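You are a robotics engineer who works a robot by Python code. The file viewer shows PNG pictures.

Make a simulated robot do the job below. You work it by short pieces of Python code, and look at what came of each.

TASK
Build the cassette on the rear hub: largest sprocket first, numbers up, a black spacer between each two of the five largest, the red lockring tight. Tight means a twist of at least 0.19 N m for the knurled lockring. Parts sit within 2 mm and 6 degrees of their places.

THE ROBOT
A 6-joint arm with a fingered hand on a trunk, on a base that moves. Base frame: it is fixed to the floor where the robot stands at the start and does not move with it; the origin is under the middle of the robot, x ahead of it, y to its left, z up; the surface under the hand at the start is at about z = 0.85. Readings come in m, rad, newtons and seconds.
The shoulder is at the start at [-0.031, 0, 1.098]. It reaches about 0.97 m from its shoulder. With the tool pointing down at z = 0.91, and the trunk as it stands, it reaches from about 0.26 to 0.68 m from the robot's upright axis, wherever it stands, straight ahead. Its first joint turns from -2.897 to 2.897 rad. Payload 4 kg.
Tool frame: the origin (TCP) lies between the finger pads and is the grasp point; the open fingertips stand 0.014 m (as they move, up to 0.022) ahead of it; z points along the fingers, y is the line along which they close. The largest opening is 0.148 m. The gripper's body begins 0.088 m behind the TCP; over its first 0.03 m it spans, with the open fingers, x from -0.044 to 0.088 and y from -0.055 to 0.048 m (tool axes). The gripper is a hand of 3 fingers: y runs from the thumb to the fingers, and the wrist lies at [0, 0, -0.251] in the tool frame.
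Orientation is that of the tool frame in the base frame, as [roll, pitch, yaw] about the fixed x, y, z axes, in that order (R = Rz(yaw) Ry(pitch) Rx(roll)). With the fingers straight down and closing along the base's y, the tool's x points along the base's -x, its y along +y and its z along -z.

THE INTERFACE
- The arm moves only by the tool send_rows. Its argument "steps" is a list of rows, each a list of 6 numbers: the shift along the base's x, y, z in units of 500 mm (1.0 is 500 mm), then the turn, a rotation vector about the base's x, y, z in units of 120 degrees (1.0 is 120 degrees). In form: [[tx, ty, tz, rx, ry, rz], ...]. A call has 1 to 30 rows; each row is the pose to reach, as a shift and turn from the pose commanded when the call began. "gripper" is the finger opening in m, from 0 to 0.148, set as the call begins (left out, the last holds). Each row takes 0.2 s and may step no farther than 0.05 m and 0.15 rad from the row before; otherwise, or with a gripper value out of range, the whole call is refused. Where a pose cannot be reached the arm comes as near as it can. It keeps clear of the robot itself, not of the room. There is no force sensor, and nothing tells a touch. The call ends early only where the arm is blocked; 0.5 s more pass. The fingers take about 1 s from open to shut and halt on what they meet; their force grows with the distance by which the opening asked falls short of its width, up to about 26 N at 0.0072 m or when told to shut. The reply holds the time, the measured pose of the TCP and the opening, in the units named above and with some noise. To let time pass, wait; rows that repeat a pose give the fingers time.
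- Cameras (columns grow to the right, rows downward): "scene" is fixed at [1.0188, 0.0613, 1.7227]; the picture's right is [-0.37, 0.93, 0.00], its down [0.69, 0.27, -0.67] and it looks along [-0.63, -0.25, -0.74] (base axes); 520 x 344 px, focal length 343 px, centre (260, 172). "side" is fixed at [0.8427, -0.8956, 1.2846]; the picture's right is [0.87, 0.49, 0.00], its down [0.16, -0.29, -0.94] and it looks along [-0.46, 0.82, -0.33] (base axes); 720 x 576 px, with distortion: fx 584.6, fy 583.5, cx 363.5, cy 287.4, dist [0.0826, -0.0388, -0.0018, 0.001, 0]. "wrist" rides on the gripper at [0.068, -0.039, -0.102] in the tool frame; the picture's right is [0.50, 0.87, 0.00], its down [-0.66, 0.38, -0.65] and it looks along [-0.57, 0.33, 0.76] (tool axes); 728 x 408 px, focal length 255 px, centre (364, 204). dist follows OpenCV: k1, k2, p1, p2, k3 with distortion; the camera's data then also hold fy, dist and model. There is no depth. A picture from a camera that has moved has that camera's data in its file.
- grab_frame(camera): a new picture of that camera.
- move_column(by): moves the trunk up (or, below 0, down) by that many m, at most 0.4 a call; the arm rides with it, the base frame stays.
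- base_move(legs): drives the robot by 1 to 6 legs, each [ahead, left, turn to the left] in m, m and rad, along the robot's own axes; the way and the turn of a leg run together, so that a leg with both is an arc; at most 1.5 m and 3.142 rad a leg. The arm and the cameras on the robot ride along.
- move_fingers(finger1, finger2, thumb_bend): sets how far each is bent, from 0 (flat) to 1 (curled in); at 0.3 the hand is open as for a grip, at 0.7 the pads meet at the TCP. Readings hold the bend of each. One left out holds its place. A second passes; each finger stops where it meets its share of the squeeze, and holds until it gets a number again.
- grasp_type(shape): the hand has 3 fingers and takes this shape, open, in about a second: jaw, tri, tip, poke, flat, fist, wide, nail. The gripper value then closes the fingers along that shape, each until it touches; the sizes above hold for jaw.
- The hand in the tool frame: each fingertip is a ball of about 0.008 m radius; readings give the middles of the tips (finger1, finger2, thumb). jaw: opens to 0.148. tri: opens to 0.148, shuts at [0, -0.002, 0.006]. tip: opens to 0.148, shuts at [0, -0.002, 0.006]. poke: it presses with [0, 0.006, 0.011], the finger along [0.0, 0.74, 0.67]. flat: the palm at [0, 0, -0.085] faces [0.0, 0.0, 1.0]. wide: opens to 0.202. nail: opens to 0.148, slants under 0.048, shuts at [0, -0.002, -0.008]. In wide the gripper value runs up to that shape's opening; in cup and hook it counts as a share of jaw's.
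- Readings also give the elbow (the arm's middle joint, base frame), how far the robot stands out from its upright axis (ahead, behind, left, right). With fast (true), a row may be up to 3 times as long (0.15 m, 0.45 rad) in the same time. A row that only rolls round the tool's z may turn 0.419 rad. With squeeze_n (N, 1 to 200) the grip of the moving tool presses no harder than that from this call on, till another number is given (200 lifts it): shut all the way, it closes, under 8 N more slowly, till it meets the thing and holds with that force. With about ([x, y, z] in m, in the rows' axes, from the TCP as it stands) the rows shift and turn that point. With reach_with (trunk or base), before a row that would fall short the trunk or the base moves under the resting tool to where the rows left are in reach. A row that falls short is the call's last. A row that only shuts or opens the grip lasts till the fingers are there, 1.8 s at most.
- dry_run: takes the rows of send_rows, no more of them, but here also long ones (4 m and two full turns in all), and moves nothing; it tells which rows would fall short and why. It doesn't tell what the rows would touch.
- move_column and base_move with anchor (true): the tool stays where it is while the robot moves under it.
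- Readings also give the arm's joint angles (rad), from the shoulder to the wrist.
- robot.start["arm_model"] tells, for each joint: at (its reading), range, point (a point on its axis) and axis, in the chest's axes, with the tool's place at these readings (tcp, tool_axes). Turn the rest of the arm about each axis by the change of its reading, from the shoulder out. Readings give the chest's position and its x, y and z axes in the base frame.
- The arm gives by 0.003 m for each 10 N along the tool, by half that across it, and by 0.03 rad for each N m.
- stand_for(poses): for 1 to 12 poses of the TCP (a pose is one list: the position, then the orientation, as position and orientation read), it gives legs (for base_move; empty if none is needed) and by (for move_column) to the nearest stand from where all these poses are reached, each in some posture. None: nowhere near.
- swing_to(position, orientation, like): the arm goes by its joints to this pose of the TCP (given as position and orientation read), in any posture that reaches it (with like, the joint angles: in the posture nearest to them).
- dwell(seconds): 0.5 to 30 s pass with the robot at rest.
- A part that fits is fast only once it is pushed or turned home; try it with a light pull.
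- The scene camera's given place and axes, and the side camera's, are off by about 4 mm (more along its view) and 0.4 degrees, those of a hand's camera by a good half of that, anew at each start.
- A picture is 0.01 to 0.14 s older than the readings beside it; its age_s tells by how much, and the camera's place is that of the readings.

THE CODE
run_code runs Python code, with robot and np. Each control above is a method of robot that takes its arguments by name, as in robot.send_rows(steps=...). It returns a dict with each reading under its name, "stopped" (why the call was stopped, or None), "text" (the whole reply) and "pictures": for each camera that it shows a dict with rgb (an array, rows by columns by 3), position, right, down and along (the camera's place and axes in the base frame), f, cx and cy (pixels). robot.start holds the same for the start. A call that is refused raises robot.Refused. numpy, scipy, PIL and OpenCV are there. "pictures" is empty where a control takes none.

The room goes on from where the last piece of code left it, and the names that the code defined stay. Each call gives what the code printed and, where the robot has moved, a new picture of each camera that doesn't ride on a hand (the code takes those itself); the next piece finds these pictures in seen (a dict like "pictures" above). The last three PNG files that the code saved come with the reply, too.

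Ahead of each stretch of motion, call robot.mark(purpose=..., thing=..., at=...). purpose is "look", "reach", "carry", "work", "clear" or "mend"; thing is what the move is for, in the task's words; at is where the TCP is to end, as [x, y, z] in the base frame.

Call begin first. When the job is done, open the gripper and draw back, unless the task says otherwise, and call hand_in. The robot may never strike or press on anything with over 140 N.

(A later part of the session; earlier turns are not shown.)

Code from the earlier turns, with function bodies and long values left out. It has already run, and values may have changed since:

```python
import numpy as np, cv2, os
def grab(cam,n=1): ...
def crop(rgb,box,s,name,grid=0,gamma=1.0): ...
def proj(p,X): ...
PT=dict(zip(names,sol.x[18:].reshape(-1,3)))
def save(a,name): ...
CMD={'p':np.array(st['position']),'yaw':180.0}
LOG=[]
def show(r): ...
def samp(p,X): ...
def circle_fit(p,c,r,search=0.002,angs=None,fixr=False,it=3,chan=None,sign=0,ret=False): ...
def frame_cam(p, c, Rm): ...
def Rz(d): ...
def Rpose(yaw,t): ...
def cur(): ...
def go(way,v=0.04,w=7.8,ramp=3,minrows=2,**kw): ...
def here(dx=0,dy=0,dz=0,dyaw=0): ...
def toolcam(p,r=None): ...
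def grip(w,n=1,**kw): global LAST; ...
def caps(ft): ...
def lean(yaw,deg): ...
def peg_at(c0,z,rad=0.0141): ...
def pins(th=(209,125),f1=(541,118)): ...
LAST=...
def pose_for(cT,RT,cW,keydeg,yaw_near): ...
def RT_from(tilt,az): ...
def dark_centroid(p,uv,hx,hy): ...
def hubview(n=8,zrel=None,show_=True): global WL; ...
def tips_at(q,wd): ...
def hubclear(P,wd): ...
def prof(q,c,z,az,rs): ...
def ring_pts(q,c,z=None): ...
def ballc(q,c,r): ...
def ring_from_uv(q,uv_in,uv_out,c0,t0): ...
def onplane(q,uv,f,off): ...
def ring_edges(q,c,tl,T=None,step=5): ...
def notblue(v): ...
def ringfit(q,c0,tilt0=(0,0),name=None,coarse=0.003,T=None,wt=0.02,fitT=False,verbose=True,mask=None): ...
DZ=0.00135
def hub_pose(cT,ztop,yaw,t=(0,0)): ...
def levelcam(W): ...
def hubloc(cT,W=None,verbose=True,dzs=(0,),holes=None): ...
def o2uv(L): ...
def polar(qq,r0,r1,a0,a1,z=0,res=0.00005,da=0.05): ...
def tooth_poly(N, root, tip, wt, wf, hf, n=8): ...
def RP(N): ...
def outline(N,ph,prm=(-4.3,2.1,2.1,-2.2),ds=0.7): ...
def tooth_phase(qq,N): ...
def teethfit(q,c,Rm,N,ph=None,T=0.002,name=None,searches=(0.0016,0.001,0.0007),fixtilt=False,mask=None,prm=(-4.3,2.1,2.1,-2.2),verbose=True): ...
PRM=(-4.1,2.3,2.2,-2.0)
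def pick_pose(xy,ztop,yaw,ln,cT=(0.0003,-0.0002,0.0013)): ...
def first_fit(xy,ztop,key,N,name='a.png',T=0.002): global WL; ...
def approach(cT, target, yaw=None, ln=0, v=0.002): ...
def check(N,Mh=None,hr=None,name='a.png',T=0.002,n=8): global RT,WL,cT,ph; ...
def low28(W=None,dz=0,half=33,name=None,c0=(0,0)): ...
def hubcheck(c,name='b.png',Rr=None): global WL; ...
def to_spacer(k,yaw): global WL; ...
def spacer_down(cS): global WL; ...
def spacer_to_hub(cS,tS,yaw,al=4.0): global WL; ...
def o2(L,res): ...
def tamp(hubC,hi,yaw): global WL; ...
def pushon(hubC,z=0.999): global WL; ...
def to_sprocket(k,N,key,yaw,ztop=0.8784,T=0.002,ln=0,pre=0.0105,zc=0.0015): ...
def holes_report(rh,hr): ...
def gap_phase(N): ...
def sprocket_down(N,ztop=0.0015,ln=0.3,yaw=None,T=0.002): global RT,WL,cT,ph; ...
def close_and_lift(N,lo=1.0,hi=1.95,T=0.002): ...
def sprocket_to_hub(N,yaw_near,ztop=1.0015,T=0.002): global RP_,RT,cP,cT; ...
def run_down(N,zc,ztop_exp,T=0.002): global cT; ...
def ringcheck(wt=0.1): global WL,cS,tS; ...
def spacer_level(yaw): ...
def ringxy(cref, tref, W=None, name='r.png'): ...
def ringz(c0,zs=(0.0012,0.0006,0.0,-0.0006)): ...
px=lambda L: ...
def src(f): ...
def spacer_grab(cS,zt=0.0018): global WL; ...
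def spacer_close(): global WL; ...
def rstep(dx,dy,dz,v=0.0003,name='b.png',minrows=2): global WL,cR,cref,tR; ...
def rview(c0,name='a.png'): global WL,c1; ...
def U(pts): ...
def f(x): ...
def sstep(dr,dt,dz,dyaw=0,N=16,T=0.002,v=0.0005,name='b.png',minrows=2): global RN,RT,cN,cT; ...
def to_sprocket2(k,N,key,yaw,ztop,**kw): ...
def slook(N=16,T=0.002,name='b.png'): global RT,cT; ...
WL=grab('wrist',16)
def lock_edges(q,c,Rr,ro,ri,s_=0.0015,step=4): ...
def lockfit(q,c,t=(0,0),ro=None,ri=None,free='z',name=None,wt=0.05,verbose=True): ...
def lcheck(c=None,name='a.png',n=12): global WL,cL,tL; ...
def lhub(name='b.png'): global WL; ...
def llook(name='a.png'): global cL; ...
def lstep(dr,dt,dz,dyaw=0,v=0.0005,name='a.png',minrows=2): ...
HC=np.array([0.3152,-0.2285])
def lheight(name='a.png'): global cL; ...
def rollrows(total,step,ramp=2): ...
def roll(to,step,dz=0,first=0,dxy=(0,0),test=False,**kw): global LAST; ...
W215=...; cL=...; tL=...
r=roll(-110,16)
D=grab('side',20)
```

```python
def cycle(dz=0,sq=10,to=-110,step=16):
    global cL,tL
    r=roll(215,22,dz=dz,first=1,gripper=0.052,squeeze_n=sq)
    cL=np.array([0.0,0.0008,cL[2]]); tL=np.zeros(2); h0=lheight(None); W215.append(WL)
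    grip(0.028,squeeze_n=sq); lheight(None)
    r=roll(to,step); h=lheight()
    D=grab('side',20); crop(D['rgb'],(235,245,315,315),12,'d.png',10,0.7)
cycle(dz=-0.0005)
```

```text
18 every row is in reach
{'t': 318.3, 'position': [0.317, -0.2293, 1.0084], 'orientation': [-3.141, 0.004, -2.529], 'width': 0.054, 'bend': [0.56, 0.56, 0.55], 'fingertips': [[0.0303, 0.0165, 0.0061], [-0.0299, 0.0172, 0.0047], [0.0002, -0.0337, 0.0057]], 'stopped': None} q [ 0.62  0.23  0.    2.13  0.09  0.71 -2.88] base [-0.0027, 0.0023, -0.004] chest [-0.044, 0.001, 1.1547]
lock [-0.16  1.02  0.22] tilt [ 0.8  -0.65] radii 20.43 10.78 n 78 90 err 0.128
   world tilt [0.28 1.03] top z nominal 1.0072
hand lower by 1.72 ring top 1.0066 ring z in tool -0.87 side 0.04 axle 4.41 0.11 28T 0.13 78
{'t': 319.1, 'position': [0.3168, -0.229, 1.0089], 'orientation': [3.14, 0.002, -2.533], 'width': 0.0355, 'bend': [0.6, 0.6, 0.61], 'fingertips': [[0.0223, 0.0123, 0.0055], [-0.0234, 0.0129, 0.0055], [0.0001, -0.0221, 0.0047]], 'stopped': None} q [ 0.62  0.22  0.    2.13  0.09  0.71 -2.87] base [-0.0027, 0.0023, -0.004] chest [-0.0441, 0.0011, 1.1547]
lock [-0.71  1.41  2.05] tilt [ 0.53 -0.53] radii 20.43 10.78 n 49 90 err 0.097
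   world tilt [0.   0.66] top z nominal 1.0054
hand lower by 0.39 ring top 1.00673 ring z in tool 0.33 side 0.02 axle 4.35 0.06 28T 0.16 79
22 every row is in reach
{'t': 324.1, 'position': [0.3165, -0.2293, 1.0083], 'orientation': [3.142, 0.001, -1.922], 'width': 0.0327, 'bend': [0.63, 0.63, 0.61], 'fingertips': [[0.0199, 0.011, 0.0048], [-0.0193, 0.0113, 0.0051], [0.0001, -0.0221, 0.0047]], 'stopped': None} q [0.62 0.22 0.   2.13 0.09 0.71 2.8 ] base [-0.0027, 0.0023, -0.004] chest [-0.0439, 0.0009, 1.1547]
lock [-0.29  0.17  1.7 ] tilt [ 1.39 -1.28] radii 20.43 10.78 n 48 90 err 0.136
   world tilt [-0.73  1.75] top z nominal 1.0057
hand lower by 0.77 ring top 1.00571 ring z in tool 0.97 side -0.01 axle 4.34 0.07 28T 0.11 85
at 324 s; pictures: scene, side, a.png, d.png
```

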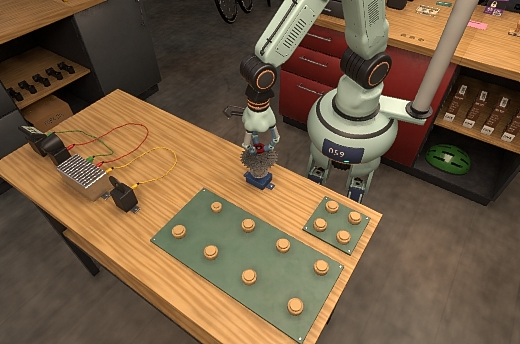

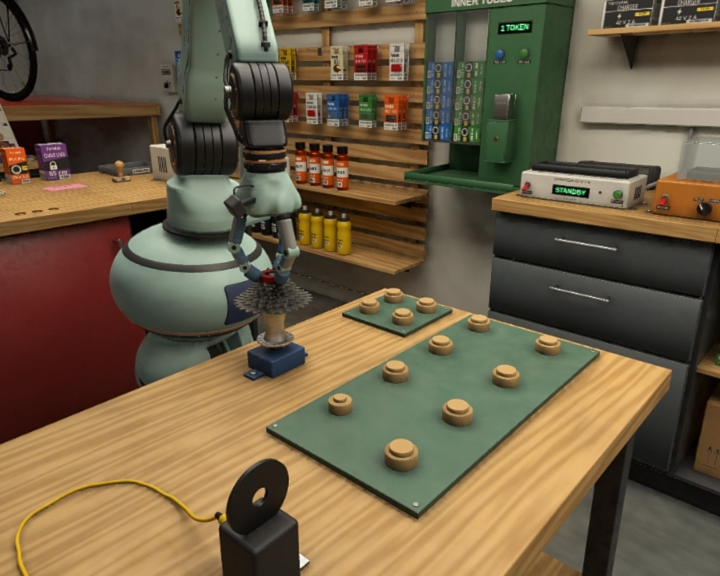

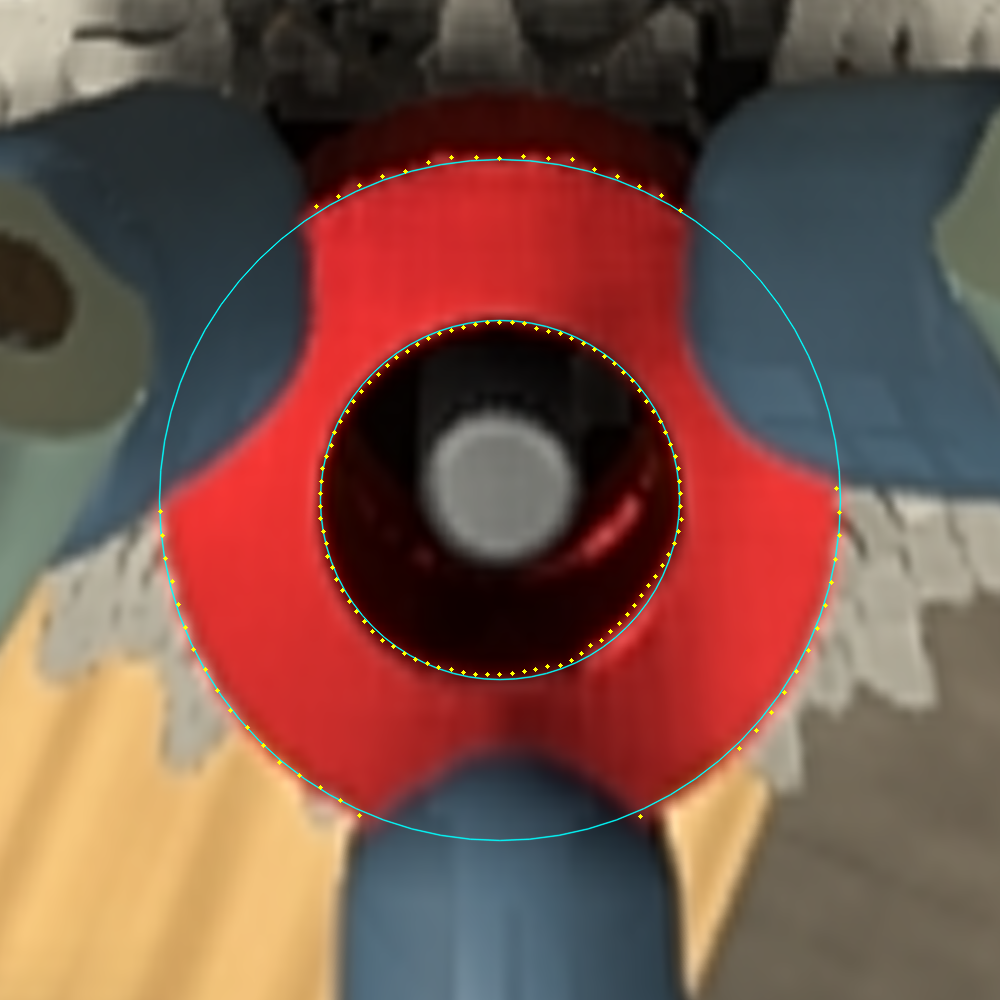

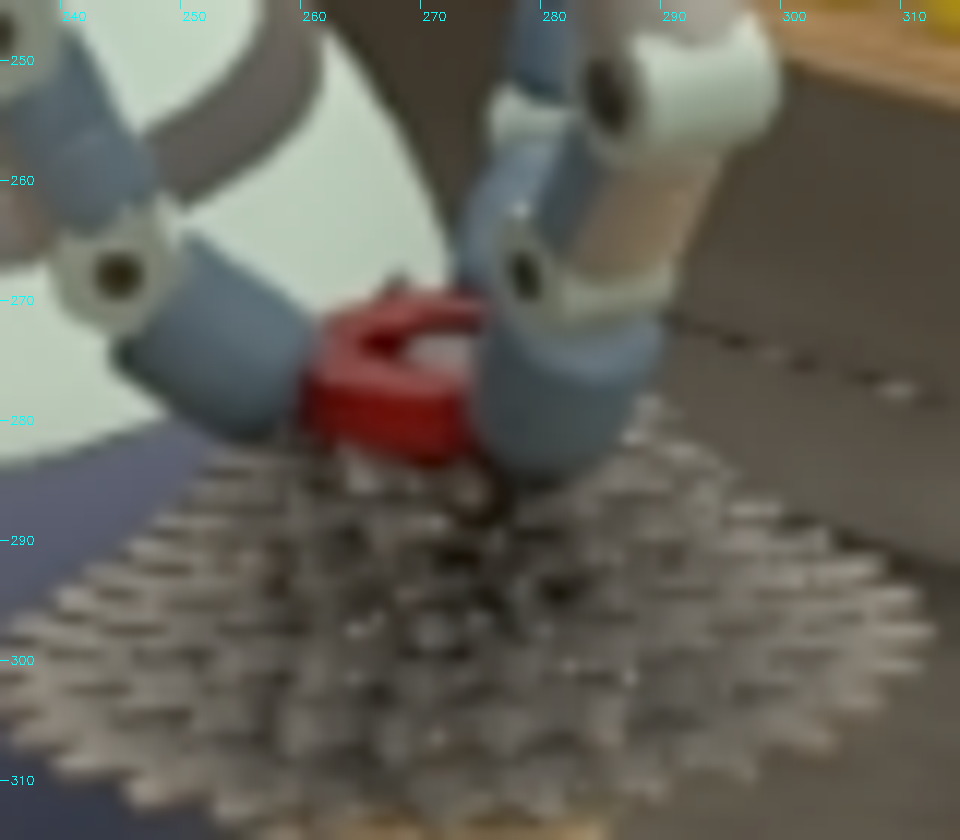

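```python
cycle(dz=-0.0003)
```

```text
18 every row is in reach
{'t': 328.8, 'position': [0.3167, -0.2286, 1.0073], 'orientation': [3.136, -0.003, -2.527], 'width': 0.0503, 'bend': [0.56, 0.56, 0.57], 'fingertips': [[0.0296, 0.0173, 0.006], [-0.0298, 0.0171, 0.0058], [0.0003, -0.0341, 0.0056]], 'stopped': None} q [ 0.62  0.23  0.    2.12  0.09  0.72 -2.87] base [-0.0027, 0.0023, -0.004] chest [-0.044, 0.0009, 1.1547]
lock [-0.7   1.42  1.32] tilt [ 0.12 -0.67] radii 20.43 10.78 n 80 90 err 0.097
   world tilt [0.03 0.61] top z nominal 1.0058
hand lower by 1.45 ring top 1.00574 ring z in tool -0.05 side 0.05 axle 4.39 0.07 28T 0.16 77
{'t': 329.7, 'position': [0.3174, -0.2308, 1.0092], 'orientation': [3.14, -0.002, -2.53], 'width': 0.0331, 'bend': [0.6, 0.59, 0.62], 'fingertips': [[0.0232, 0.0131, 0.0067], [-0.0241, 0.0143, 0.0061], [-0.0007, -0.0237, 0.0059]], 'stopped': None} q [ 0.62  0.23  0.    2.12  0.09  0.72 -2.87] base [-0.0027, 0.0023, -0.004] chest [-0.044, 0.001, 1.1548]
lock [-0.79  1.63  2.84] tilt [ 0.37 -0.69] radii 20.43 10.78 n 60 90 err 0.086
   world tilt [0.14 0.73] top z nominal 1.0043
hand lower by -0.11 ring top 1.00579 ring z in tool 1.47 side 0.05 axle 4.32 0.08 28T 0.16 75
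22 every row is in reach
{'t': 334.8, 'position': [0.3172, -0.2282, 1.0091], 'orientation': [3.14, -0.005, -1.921], 'width': 0.0305, 'bend': [0.63, 0.63, 0.62], 'fingertips': [[0.019, 0.0113, 0.0043], [-0.0189, 0.0122, 0.0053], [0.0002, -0.0203, 0.0061]], 'stopped': None} q [0.62 0.22 0.   2.12 0.08 0.71 2.82] base [-0.0027, 0.0023, -0.004] chest [-0.0442, 0.001, 1.1547]
lock [-0.19  1.05  3.52] tilt [ 1.13 -0.76] radii 20.43 10.78 n 47 90 err 0.144
   world tilt [-0.26  1.64] top z nominal 1.0036
hand lower by -0.32 ring top 1.00491 ring z in tool 2.56 side -0.04 axle 4.3 0.04 28T 0.16 86
at 335 s; pictures: scene, side, a.png, d.png
```

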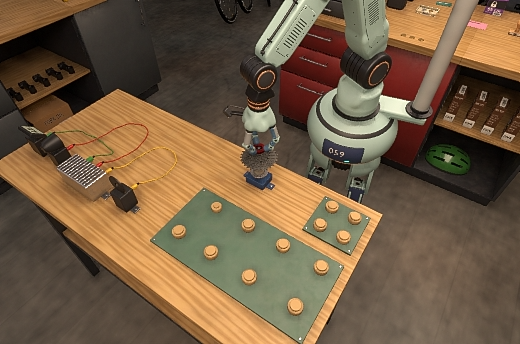

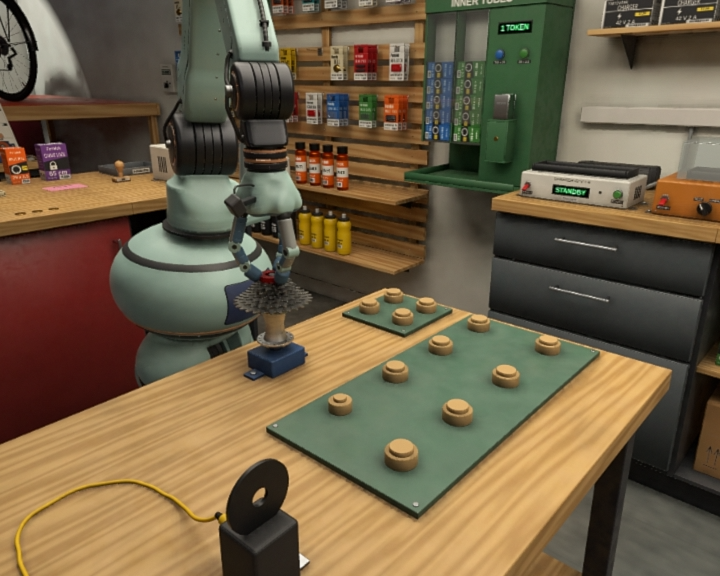

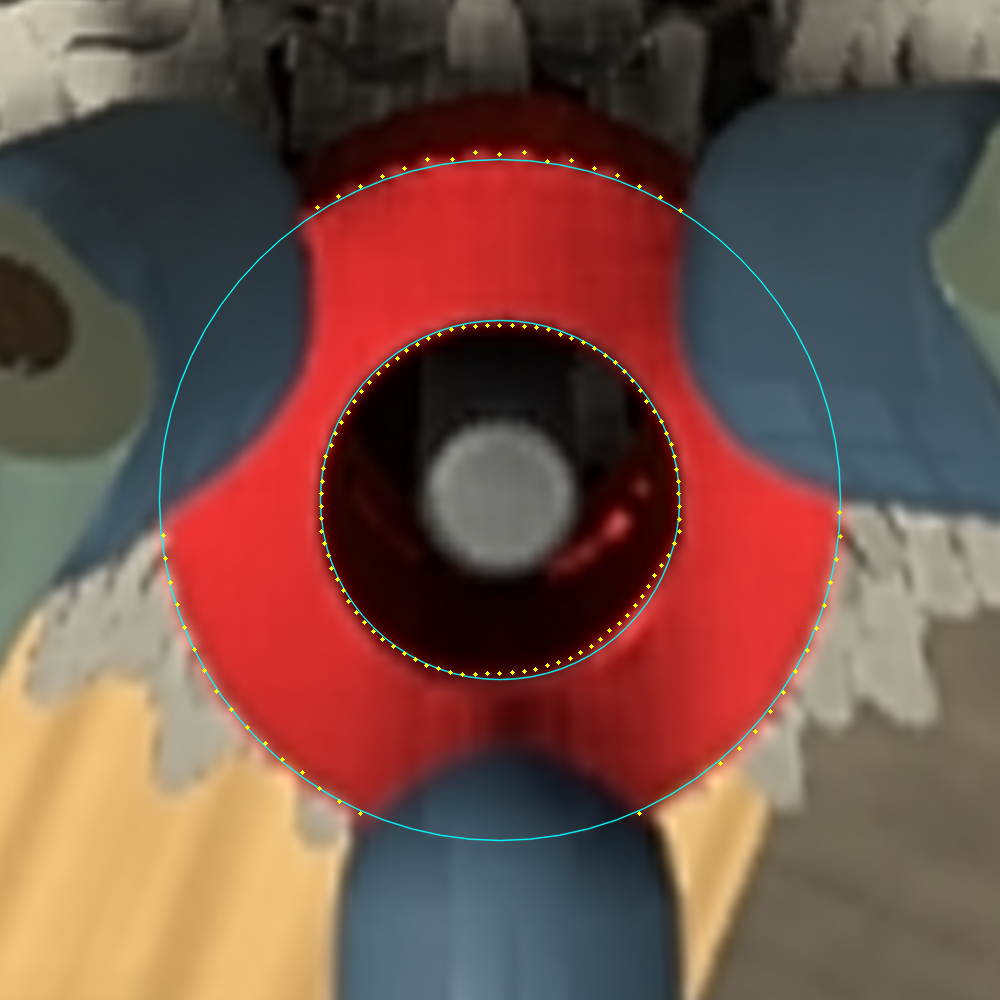

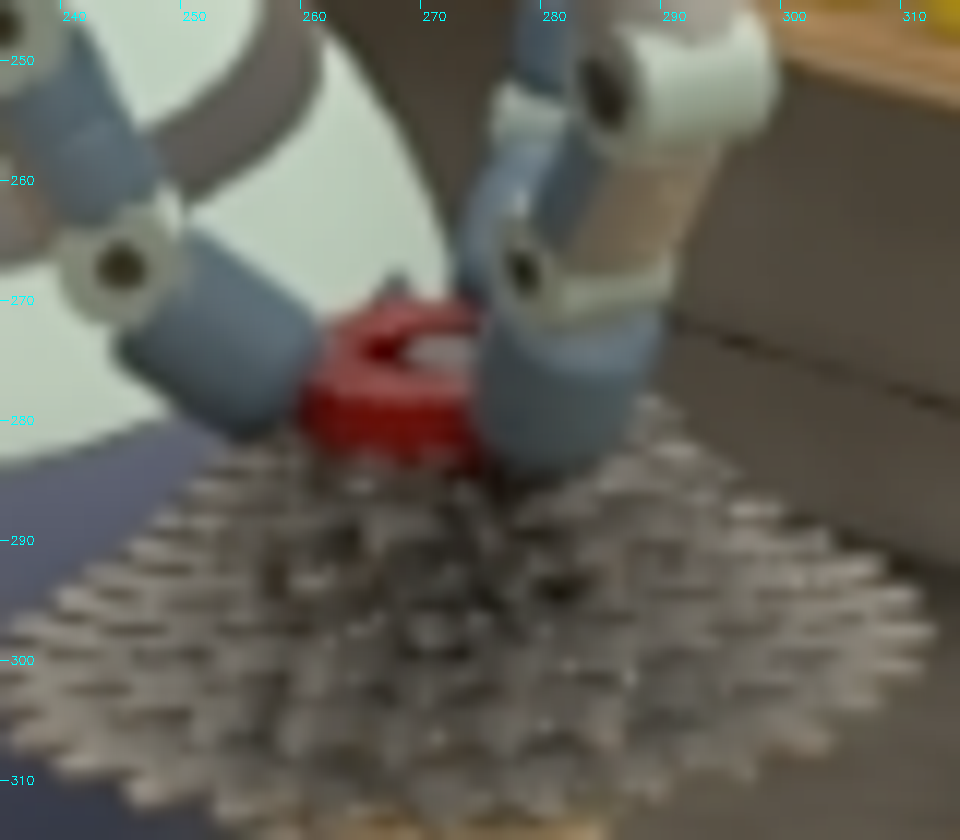

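```python
D=grab('side',40); S=24; x0,y0,x1,y1=240,258,292,294
im=np.clip(D['rgb'][y0:y1,x0:x1],0,255); big=cv2.resize(im.astype(np.float32),None,fx=S,fy=S,interpolation=cv2.INTER_CUBIC); big=(255*np.clip(big/220,0,1)**0.7).astype(np.uint8)
ax=np.array(PT['axle']); print(proj(D,ax), D['position'])
def dots(P,col):
    for u in proj(D,P): cv2.circle(big,(int((u[0]-x0+0.5)*S),int((u[1]-y0+0.5)*S)),1,col,-1)
t=np.radians(np.arange(0,360,2))
for r_,z_,col in [(0.0205,1.0049,(255,255,0)),(0.0205,0.997,(255,255,0)),(0.0245,0.996,(0,255,255)),(0.0285,0.991,(0,255,0))]: dots(np.c_[ax[0]+r_*np.cos(t),ax[1]+r_*np.sin(t),0*t+z_],col)
Rm=Rpose(CMD['yaw'],CMD['t']).as_matrix()
for tip in LAST['fingertips']:
    c=np.r_[ax[:2],1.0075]+Rm@(np.array(tip)-[0.0005,0.0005,0]); print(np.round(c,4))
    dots(c+0.008*(np.cos(t)[:,None]*np.array(D['right'])+np.sin(t)[:,None]*np.array(D['down'])),(255,0,255))
save(big,'d.png'); print(LAST['text'])
```

```text
[[273.87468657 277.7263845 ]] [ 0.8427 -0.8956  1.2846]
[ 0.3005 -0.2416  1.0032]
[ 0.3126 -0.2056  1.0022]
[ 0.3366 -0.2347  1.0014]
t: 334.8
position: [0.3172, -0.2282, 1.0091]
orientation: [3.14, -0.005, -1.921]
width: 0.0305
shape: jaw
bend: [0.63, 0.63, 0.62]
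fingertips: [[0.019, 0.0113, 0.0043], [-0.0189, 0.0122, 0.0053], [0.0002, -0.0203, 0.0061]]
joint angles: [0.618, 0.223, 0.0, 2.124, 0.08, 0.712, 2.817]
elbow: [0.1183, -0.0692, 1.4961]
joints allow a turn about the tool's z of: [0.175, -5.76]
trunk travel left (down, up): [-0.3, 0.017]
robot x, y, heading: [-0.0027, 0.0023, -0.004]
stands out: [0.382, 0.26, 0.357, 0.335]
chest position: [-0.0442, 0.001, 1.1547]
chest axes: [[0.995, 0.0, -0.0999], [0.0, 1.0, -0.0001], [0.0999, 0.0001, 0.995]]
at 335 s; pictures: d.png
```

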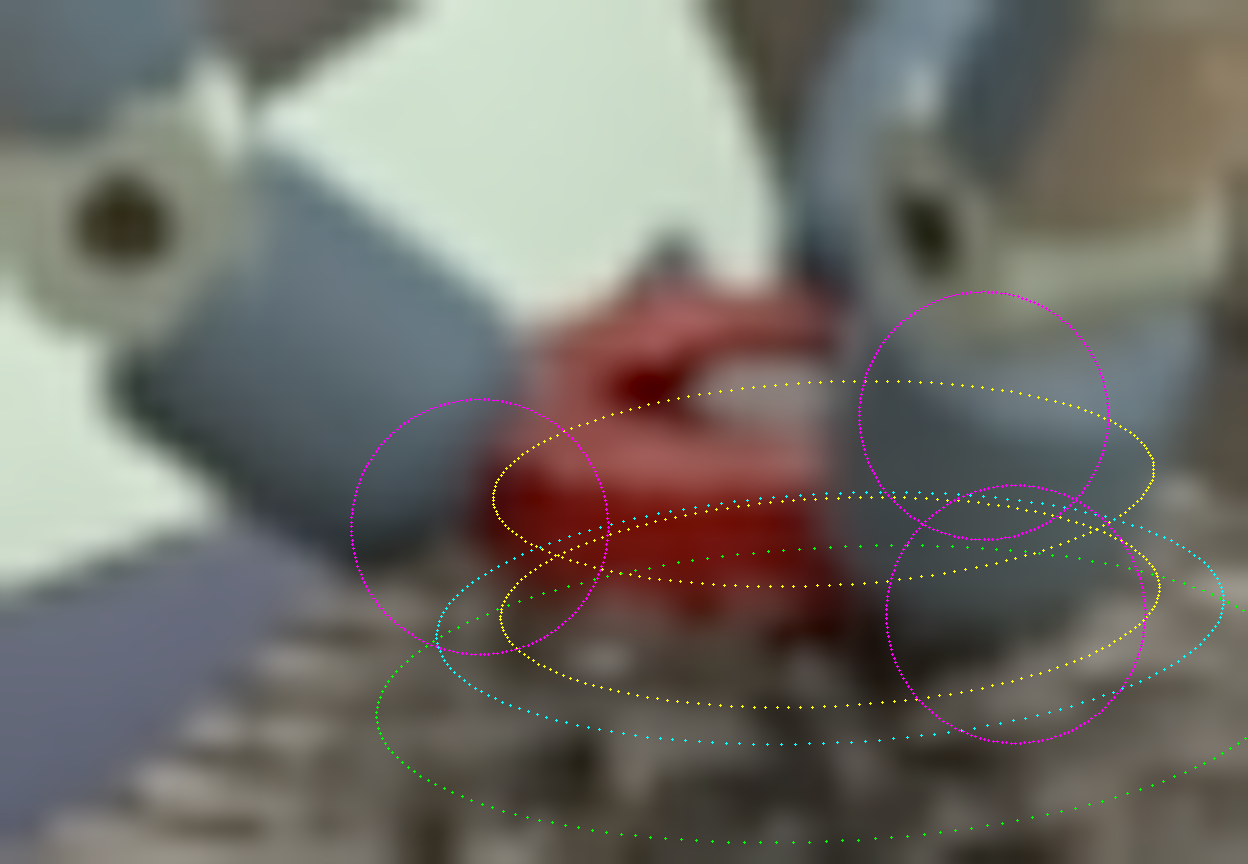

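```python
def yawtrue(W=None):
    # yaw of the hand from the 28T's teeth (near side), against the reading
    W=WL if W is None else W
    Lq,Rm=levelcam(W); k,e,n=low28(W,dz=0.0005,c0=(0,0)); caz=np.degrees(np.arctan2(*(Lq['position']-k)[[1,0]])); ph=169.6; c=k.copy()
    for s_ in (0.001,0.0007):
        P,Nn=outline(28,ph,PRM); kk=(np.abs((np.degrees(np.arctan2(P[:,1],P[:,0]))-caz+180)%360-180)<33); V=Lq['position']-P-c; kk&=((V*Nn).sum(1)/V[:,2]*0.002<0.00025); P,Nn=P[kk],Nn[kk]; rs=np.linspace(-s_,s_,31)
    return k
r=roll(215,22,dz=0,first=1,gripper=0.052,squeeze_n=10)
cL=np.array([-0.0005,0.0012,0.002]); tL=np.zeros(2); h=lheight(); W215.append(WL)
def knurl(W,name=None,c=None):
    q=toolcam(W); c_,t_,_,_=lockfit(q,cL if c is None else c,(0,0),verbose=False); qq=frame_cam(q,c_,RT_from((0,0),-30))
    a=np.radians(np.arange(-45,45.01,0.25)); zs=np.linspace(0.002,-0.010,60)
    X=np.stack([np.cos(a)[None]*0.0205+0*zs[:,None],np.sin(a)[None]*0.0205+0*zs[:,None],zs[:,None]+0*a[None]],-1)
    return samp(qq,X)
ims=[knurl(W,c=np.array([-0.0004,0.0011,z_])) for W,z_ in zip(W215,(-0.0009,0.0002,0.0013,0.002))]
save(cv2.resize((255*np.clip(np.concatenate(ims,0)/200,0,1)**0.6).astype(np.uint8),None,fx=3,fy=3,interpolation=cv2.INTER_CUBIC),'k.png')
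D=grab('side',20); crop(D['rgb'],(235,245,315,315),12,'d.png',10,0.7)
```

```text
17 every row is in reach
{'t': 339.3, 'position': [0.3177, -0.2299, 1.0085], 'orientation': [3.138, -0.001, -2.532], 'width': 0.0528, 'bend': [0.56, 0.56, 0.56], 'fingertips': [[0.0302, 0.0166, 0.0053], [-0.0286, 0.017, 0.0054], [0.0001, -0.0342, 0.0057]], 'stopped': None} q [ 0.62  0.23  0.    2.12  0.09  0.71 -2.87] base [-0.0027, 0.0023, -0.004] chest [-0.044, 0.0009, 1.1547]
lock [-0.06  1.19  2.06] tilt [ 0.61 -0.65] radii 20.43 10.78 n 79 90 err 0.09
   world tilt [0.14 0.61] top z nominal 1.0051
hand lower by 1.09 ring top 1.00486 ring z in tool 1.2 side 0.09 axle 4.38 0.07 28T 0.17 75
at 339 s; pictures: scene, side, a.png, k.png, d.png
```

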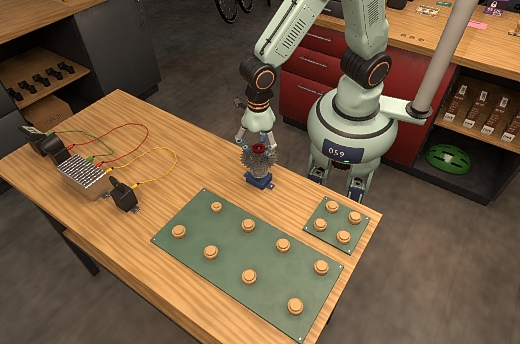

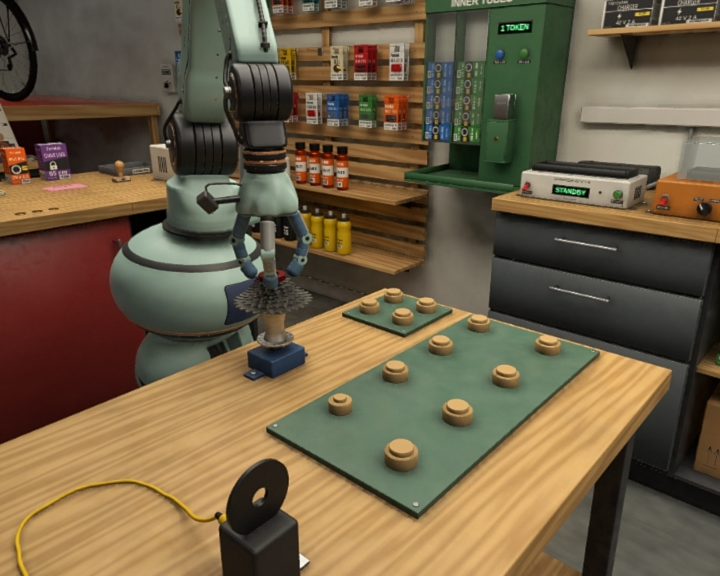

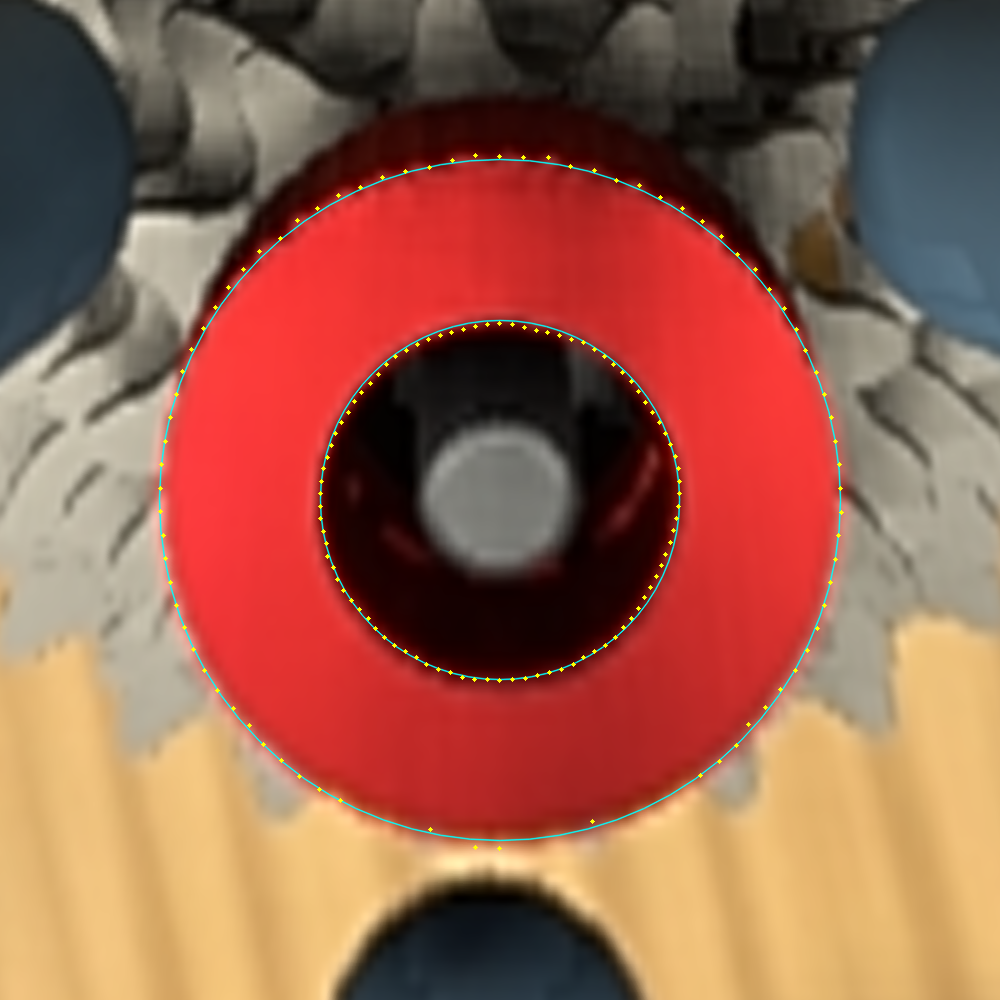

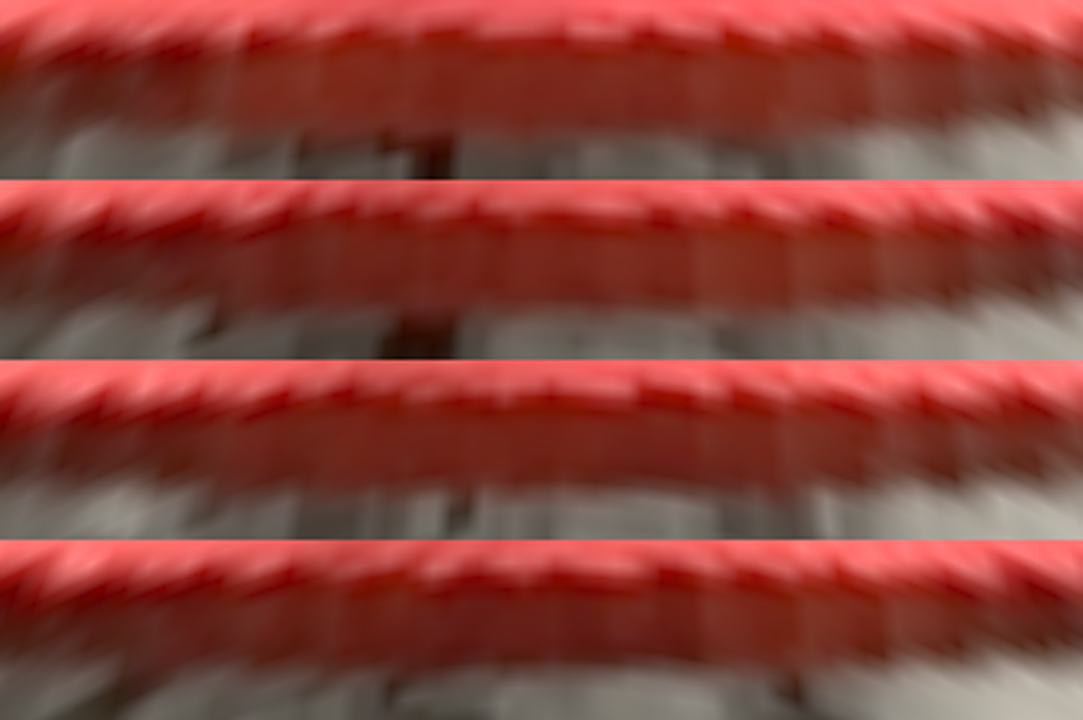

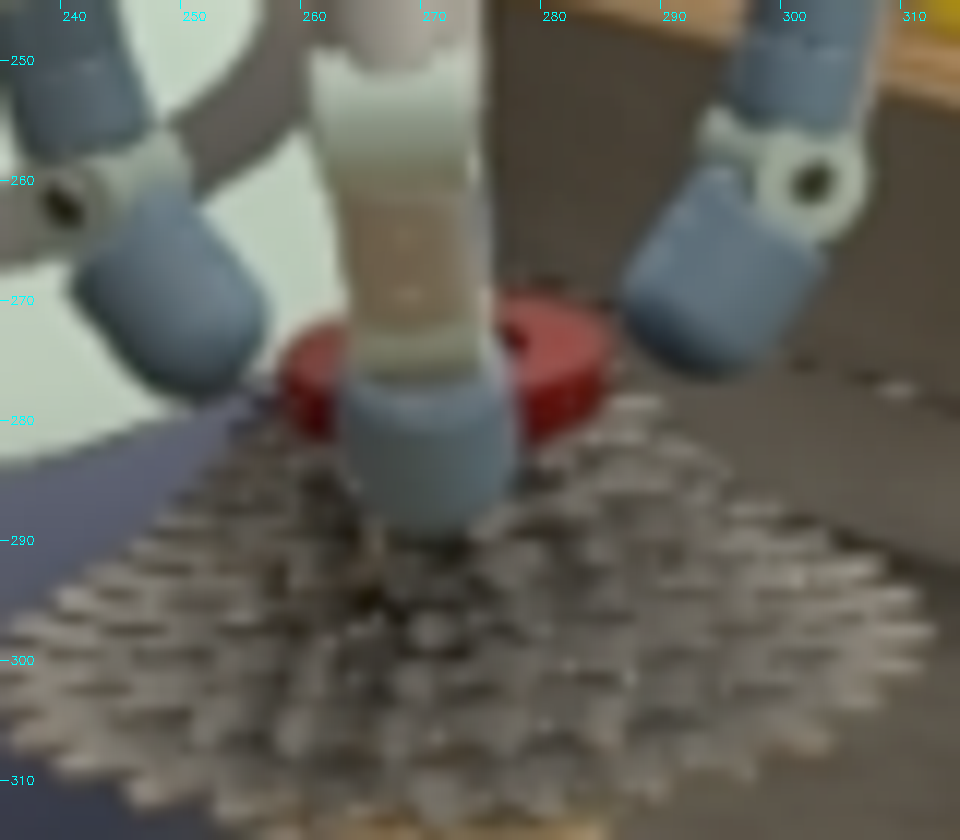

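```python
go([here(dz=-0.0015)],v=0.001,ramp=1); lheight(None)
grip(0.028,squeeze_n=200); lheight()
D=grab('side',20); crop(D['rgb'],(235,245,315,315),12,'d.png',10,0.7)
```

```text
cmd [0.3152, -0.2285, 1.007, 215.0, 0.0, 0.0]
{'t': 339.9, 'position': [0.3178, -0.2287, 1.0068], 'orientation': [3.138, 0.001, -2.534], 'width': 0.0528, 'bend': [0.56, 0.56, 0.56], 'fingertips': [[0.0302, 0.0166, 0.0053], [-0.0286, 0.017, 0.0054], [0.0001, -0.0342, 0.0057]], 'stopped': None} q [ 0.62  0.23  0.    2.12  0.09  0.71 -2.87] base [-0.0027, 0.0023, -0.004] chest [-0.0439, 0.0009, 1.1547]
lock [-0.17  1.2   0.62] tilt [ 0.79 -0.66] radii 20.43 10.78 n 80 90 err 0.1
   world tilt [0.41 0.87] top z nominal 1.005
hand lower by 1.38 ring top 1.00481 ring z in tool -0.54 side 0.09 axle 4.4 0.07 28T 0.17 79
{'t': 340.8, 'position': [0.3173, -0.2281, 1.0083], 'orientation': [3.14, 0.003, -2.534], 'width': 0.0351, 'bend': [0.63, 0.63, 0.61], 'fingertips': [[0.0184, 0.0114, 0.0052], [-0.0201, 0.0108, 0.0036], [-0.0009, -0.0237, 0.0051]], 'stopped': None} q [ 0.62  0.23  0.    2.12  0.09  0.71 -2.87] base [-0.0027, 0.0023, -0.004] chest [-0.0443, 0.0011, 1.1547]
lock [-0.58  1.28  2.76] tilt [ 0.4  -0.38] radii 20.43 10.78 n 52 90 err 0.09
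   world tilt [0.12 0.48] top z nominal 1.0029
hand lower by -0.28 ring top 1.00485 ring z in tool 1.08 side 0.03 axle 4.33 0.08 28T 0.19 79
at 341 s; pictures: scene, side, a.png, d.png
```

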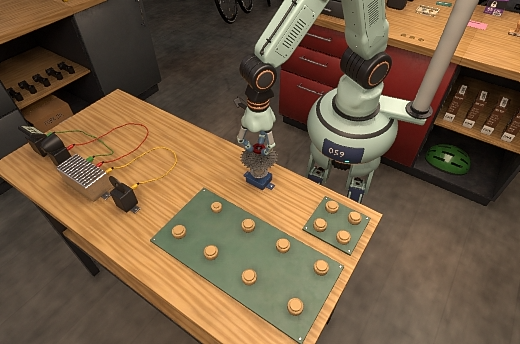

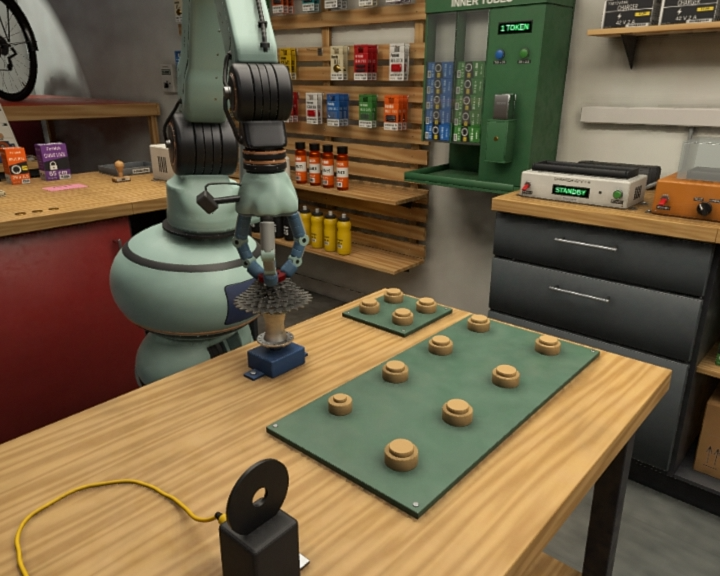

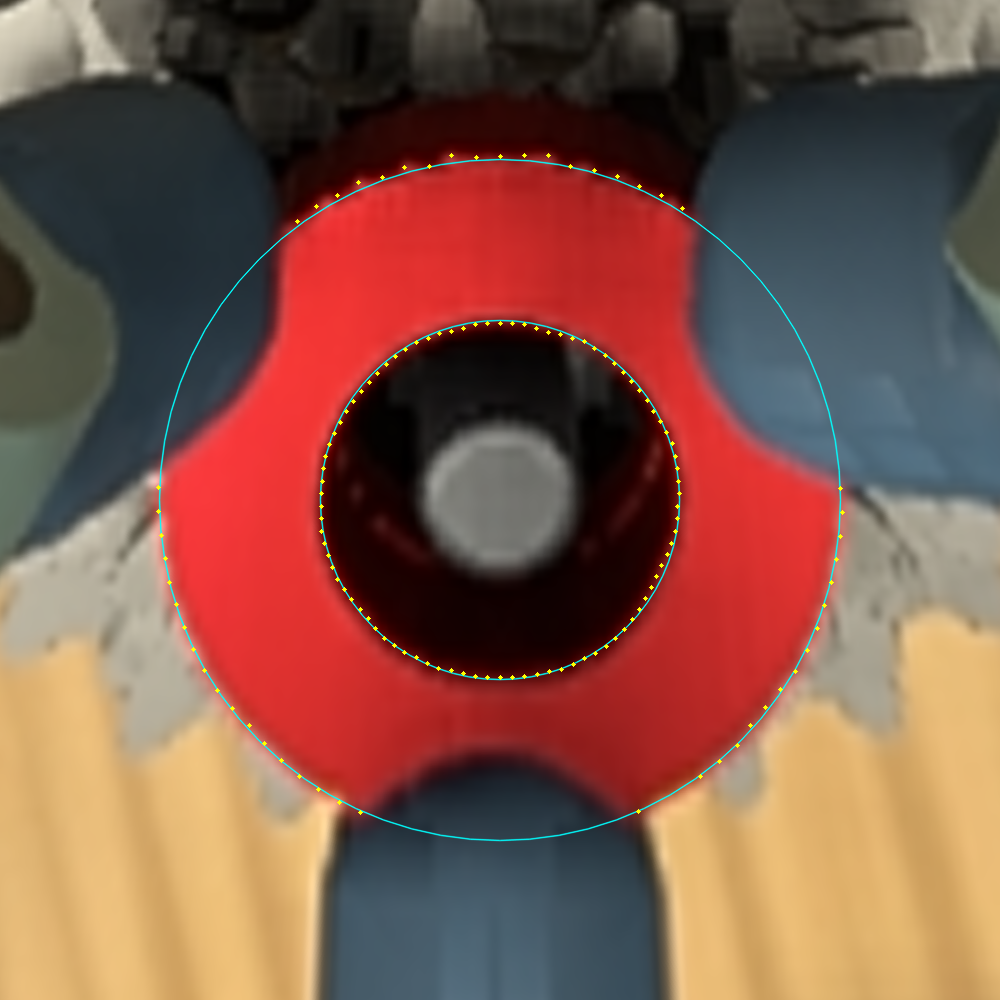

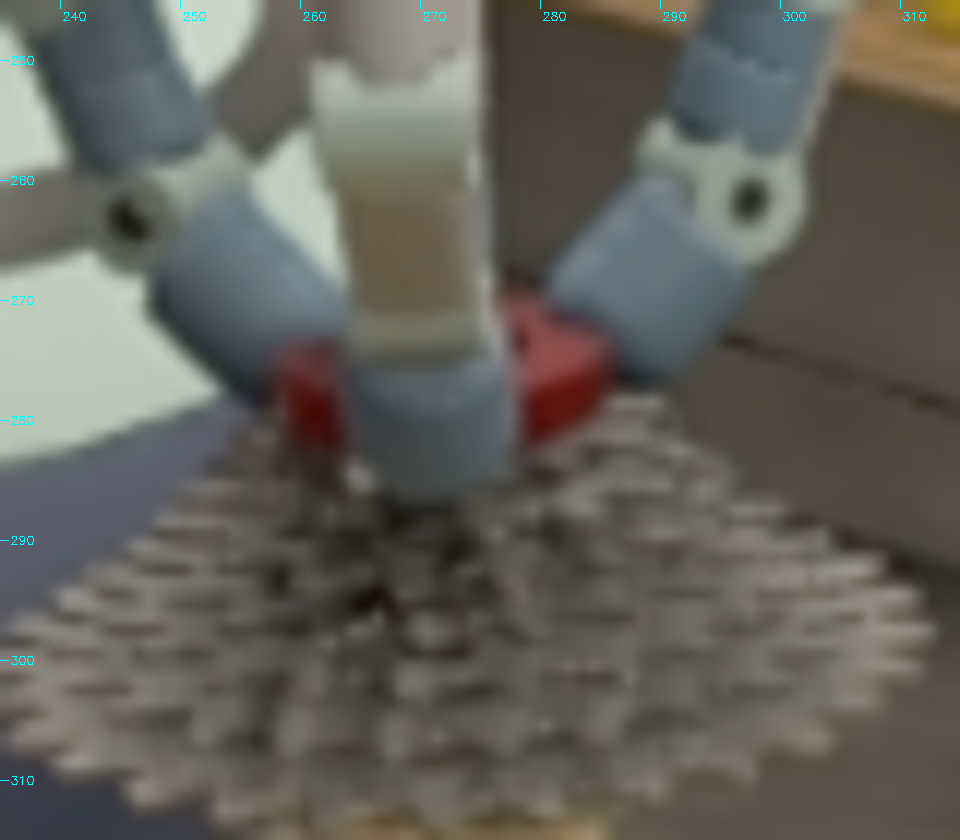

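```python
r=roll(-110,14); h=lheight(); print(LAST['joint angles'],LAST['orientation'])
D=grab('side',20); crop(D['rgb'],(235,245,315,315),12,'d.png',10,0.7)
```

```text
25 every row is in reach
{'t': 346.2, 'position': [0.3159, -0.2284, 1.0098], 'orientation': [-3.137, -0.005, -1.915], 'width': 0.0323, 'bend': [0.63, 0.63, 0.61], 'fingertips': [[0.0184, 0.0114, 0.0052], [-0.0185, 0.0115, 0.0044], [0.0001, -0.0223, 0.0048]], 'stopped': None} q [0.62 0.22 0.   2.13 0.09 0.7  2.8 ] base [-0.0027, 0.0023, -0.004] chest [-0.0442, 0.0011, 1.1547]
lock [0.02 0.1  3.8 ] tilt [ 1.2  -0.79] radii 20.43 10.78 n 50 90 err 0.113
   world tilt [-0.43  1.66] top z nominal 1.0018
hand lower by -1.31 ring top 1.00398 ring z in tool 2.98 side -0.03 axle 4.27 0.05 28T 0.22 85
[0.62, 0.222, 0.0, 2.129, 0.086, 0.705, 2.805] [-3.137, -0.005, -1.915]
at 346 s; pictures: scene, side, a.png, d.png
```

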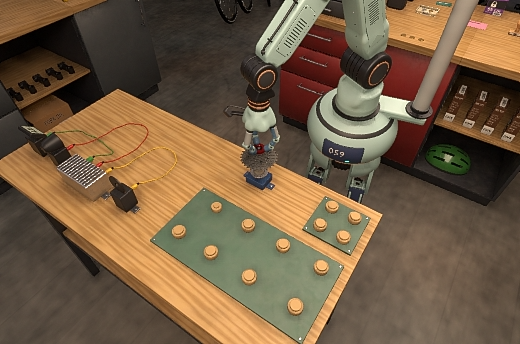

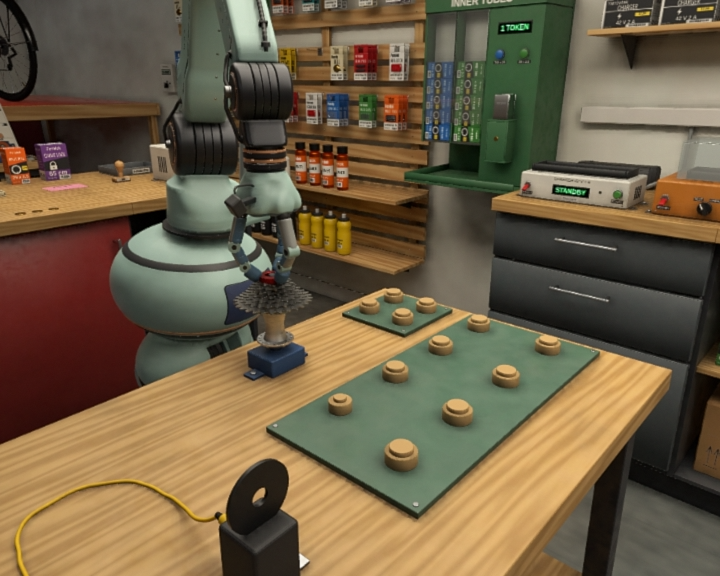

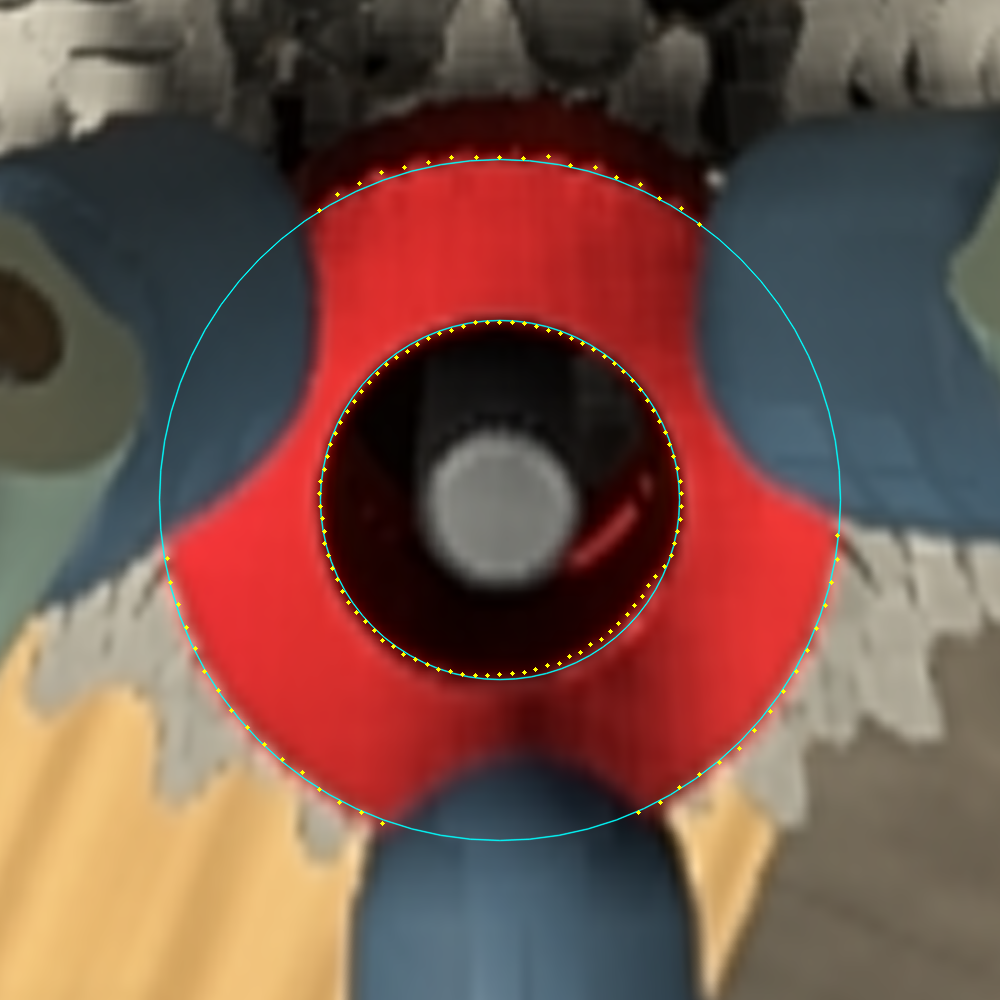

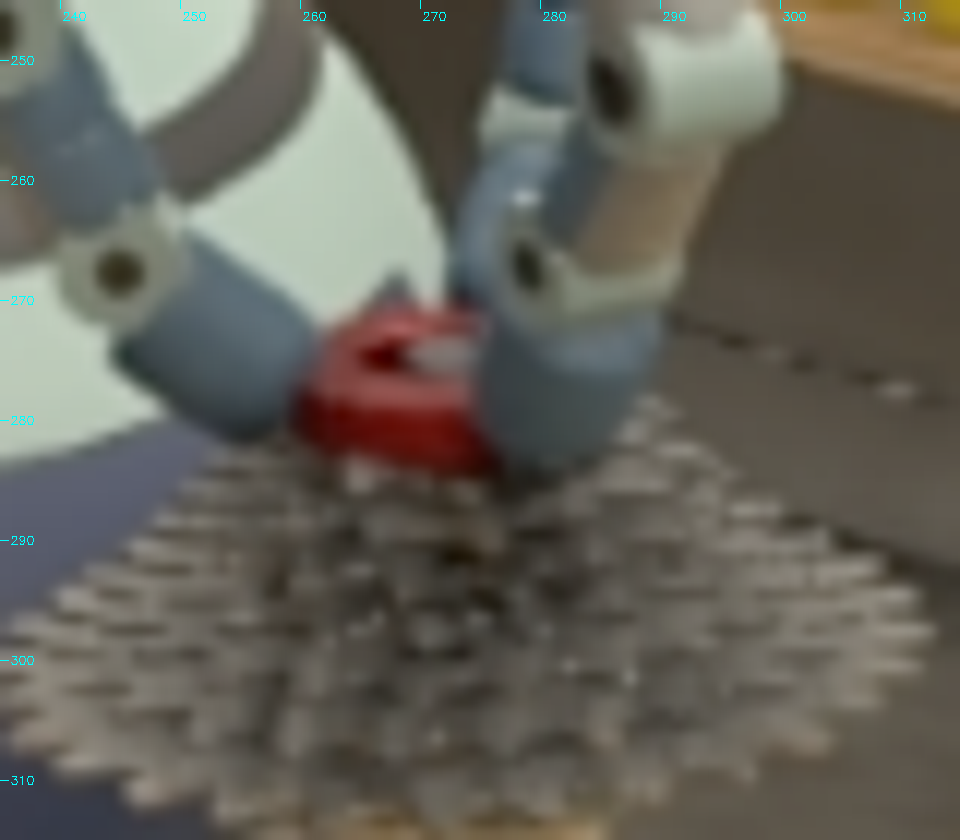

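```python
from PIL import Image
W=grab('wrist',6); Image.fromarray(W['rgb'].astype(np.uint8)).resize((1456,816),Image.LANCZOS).save('a.png')
D=grab('side',20); crop(D['rgb'],(225,225,325,320),10,'d.png',10,0.7)
print(cL,tL)
```

```text
[0.00001539 0.00010043 0.00380442] [ 1.19504804 -0.78728448]
at 346 s; pictures: a.png, d.png
```

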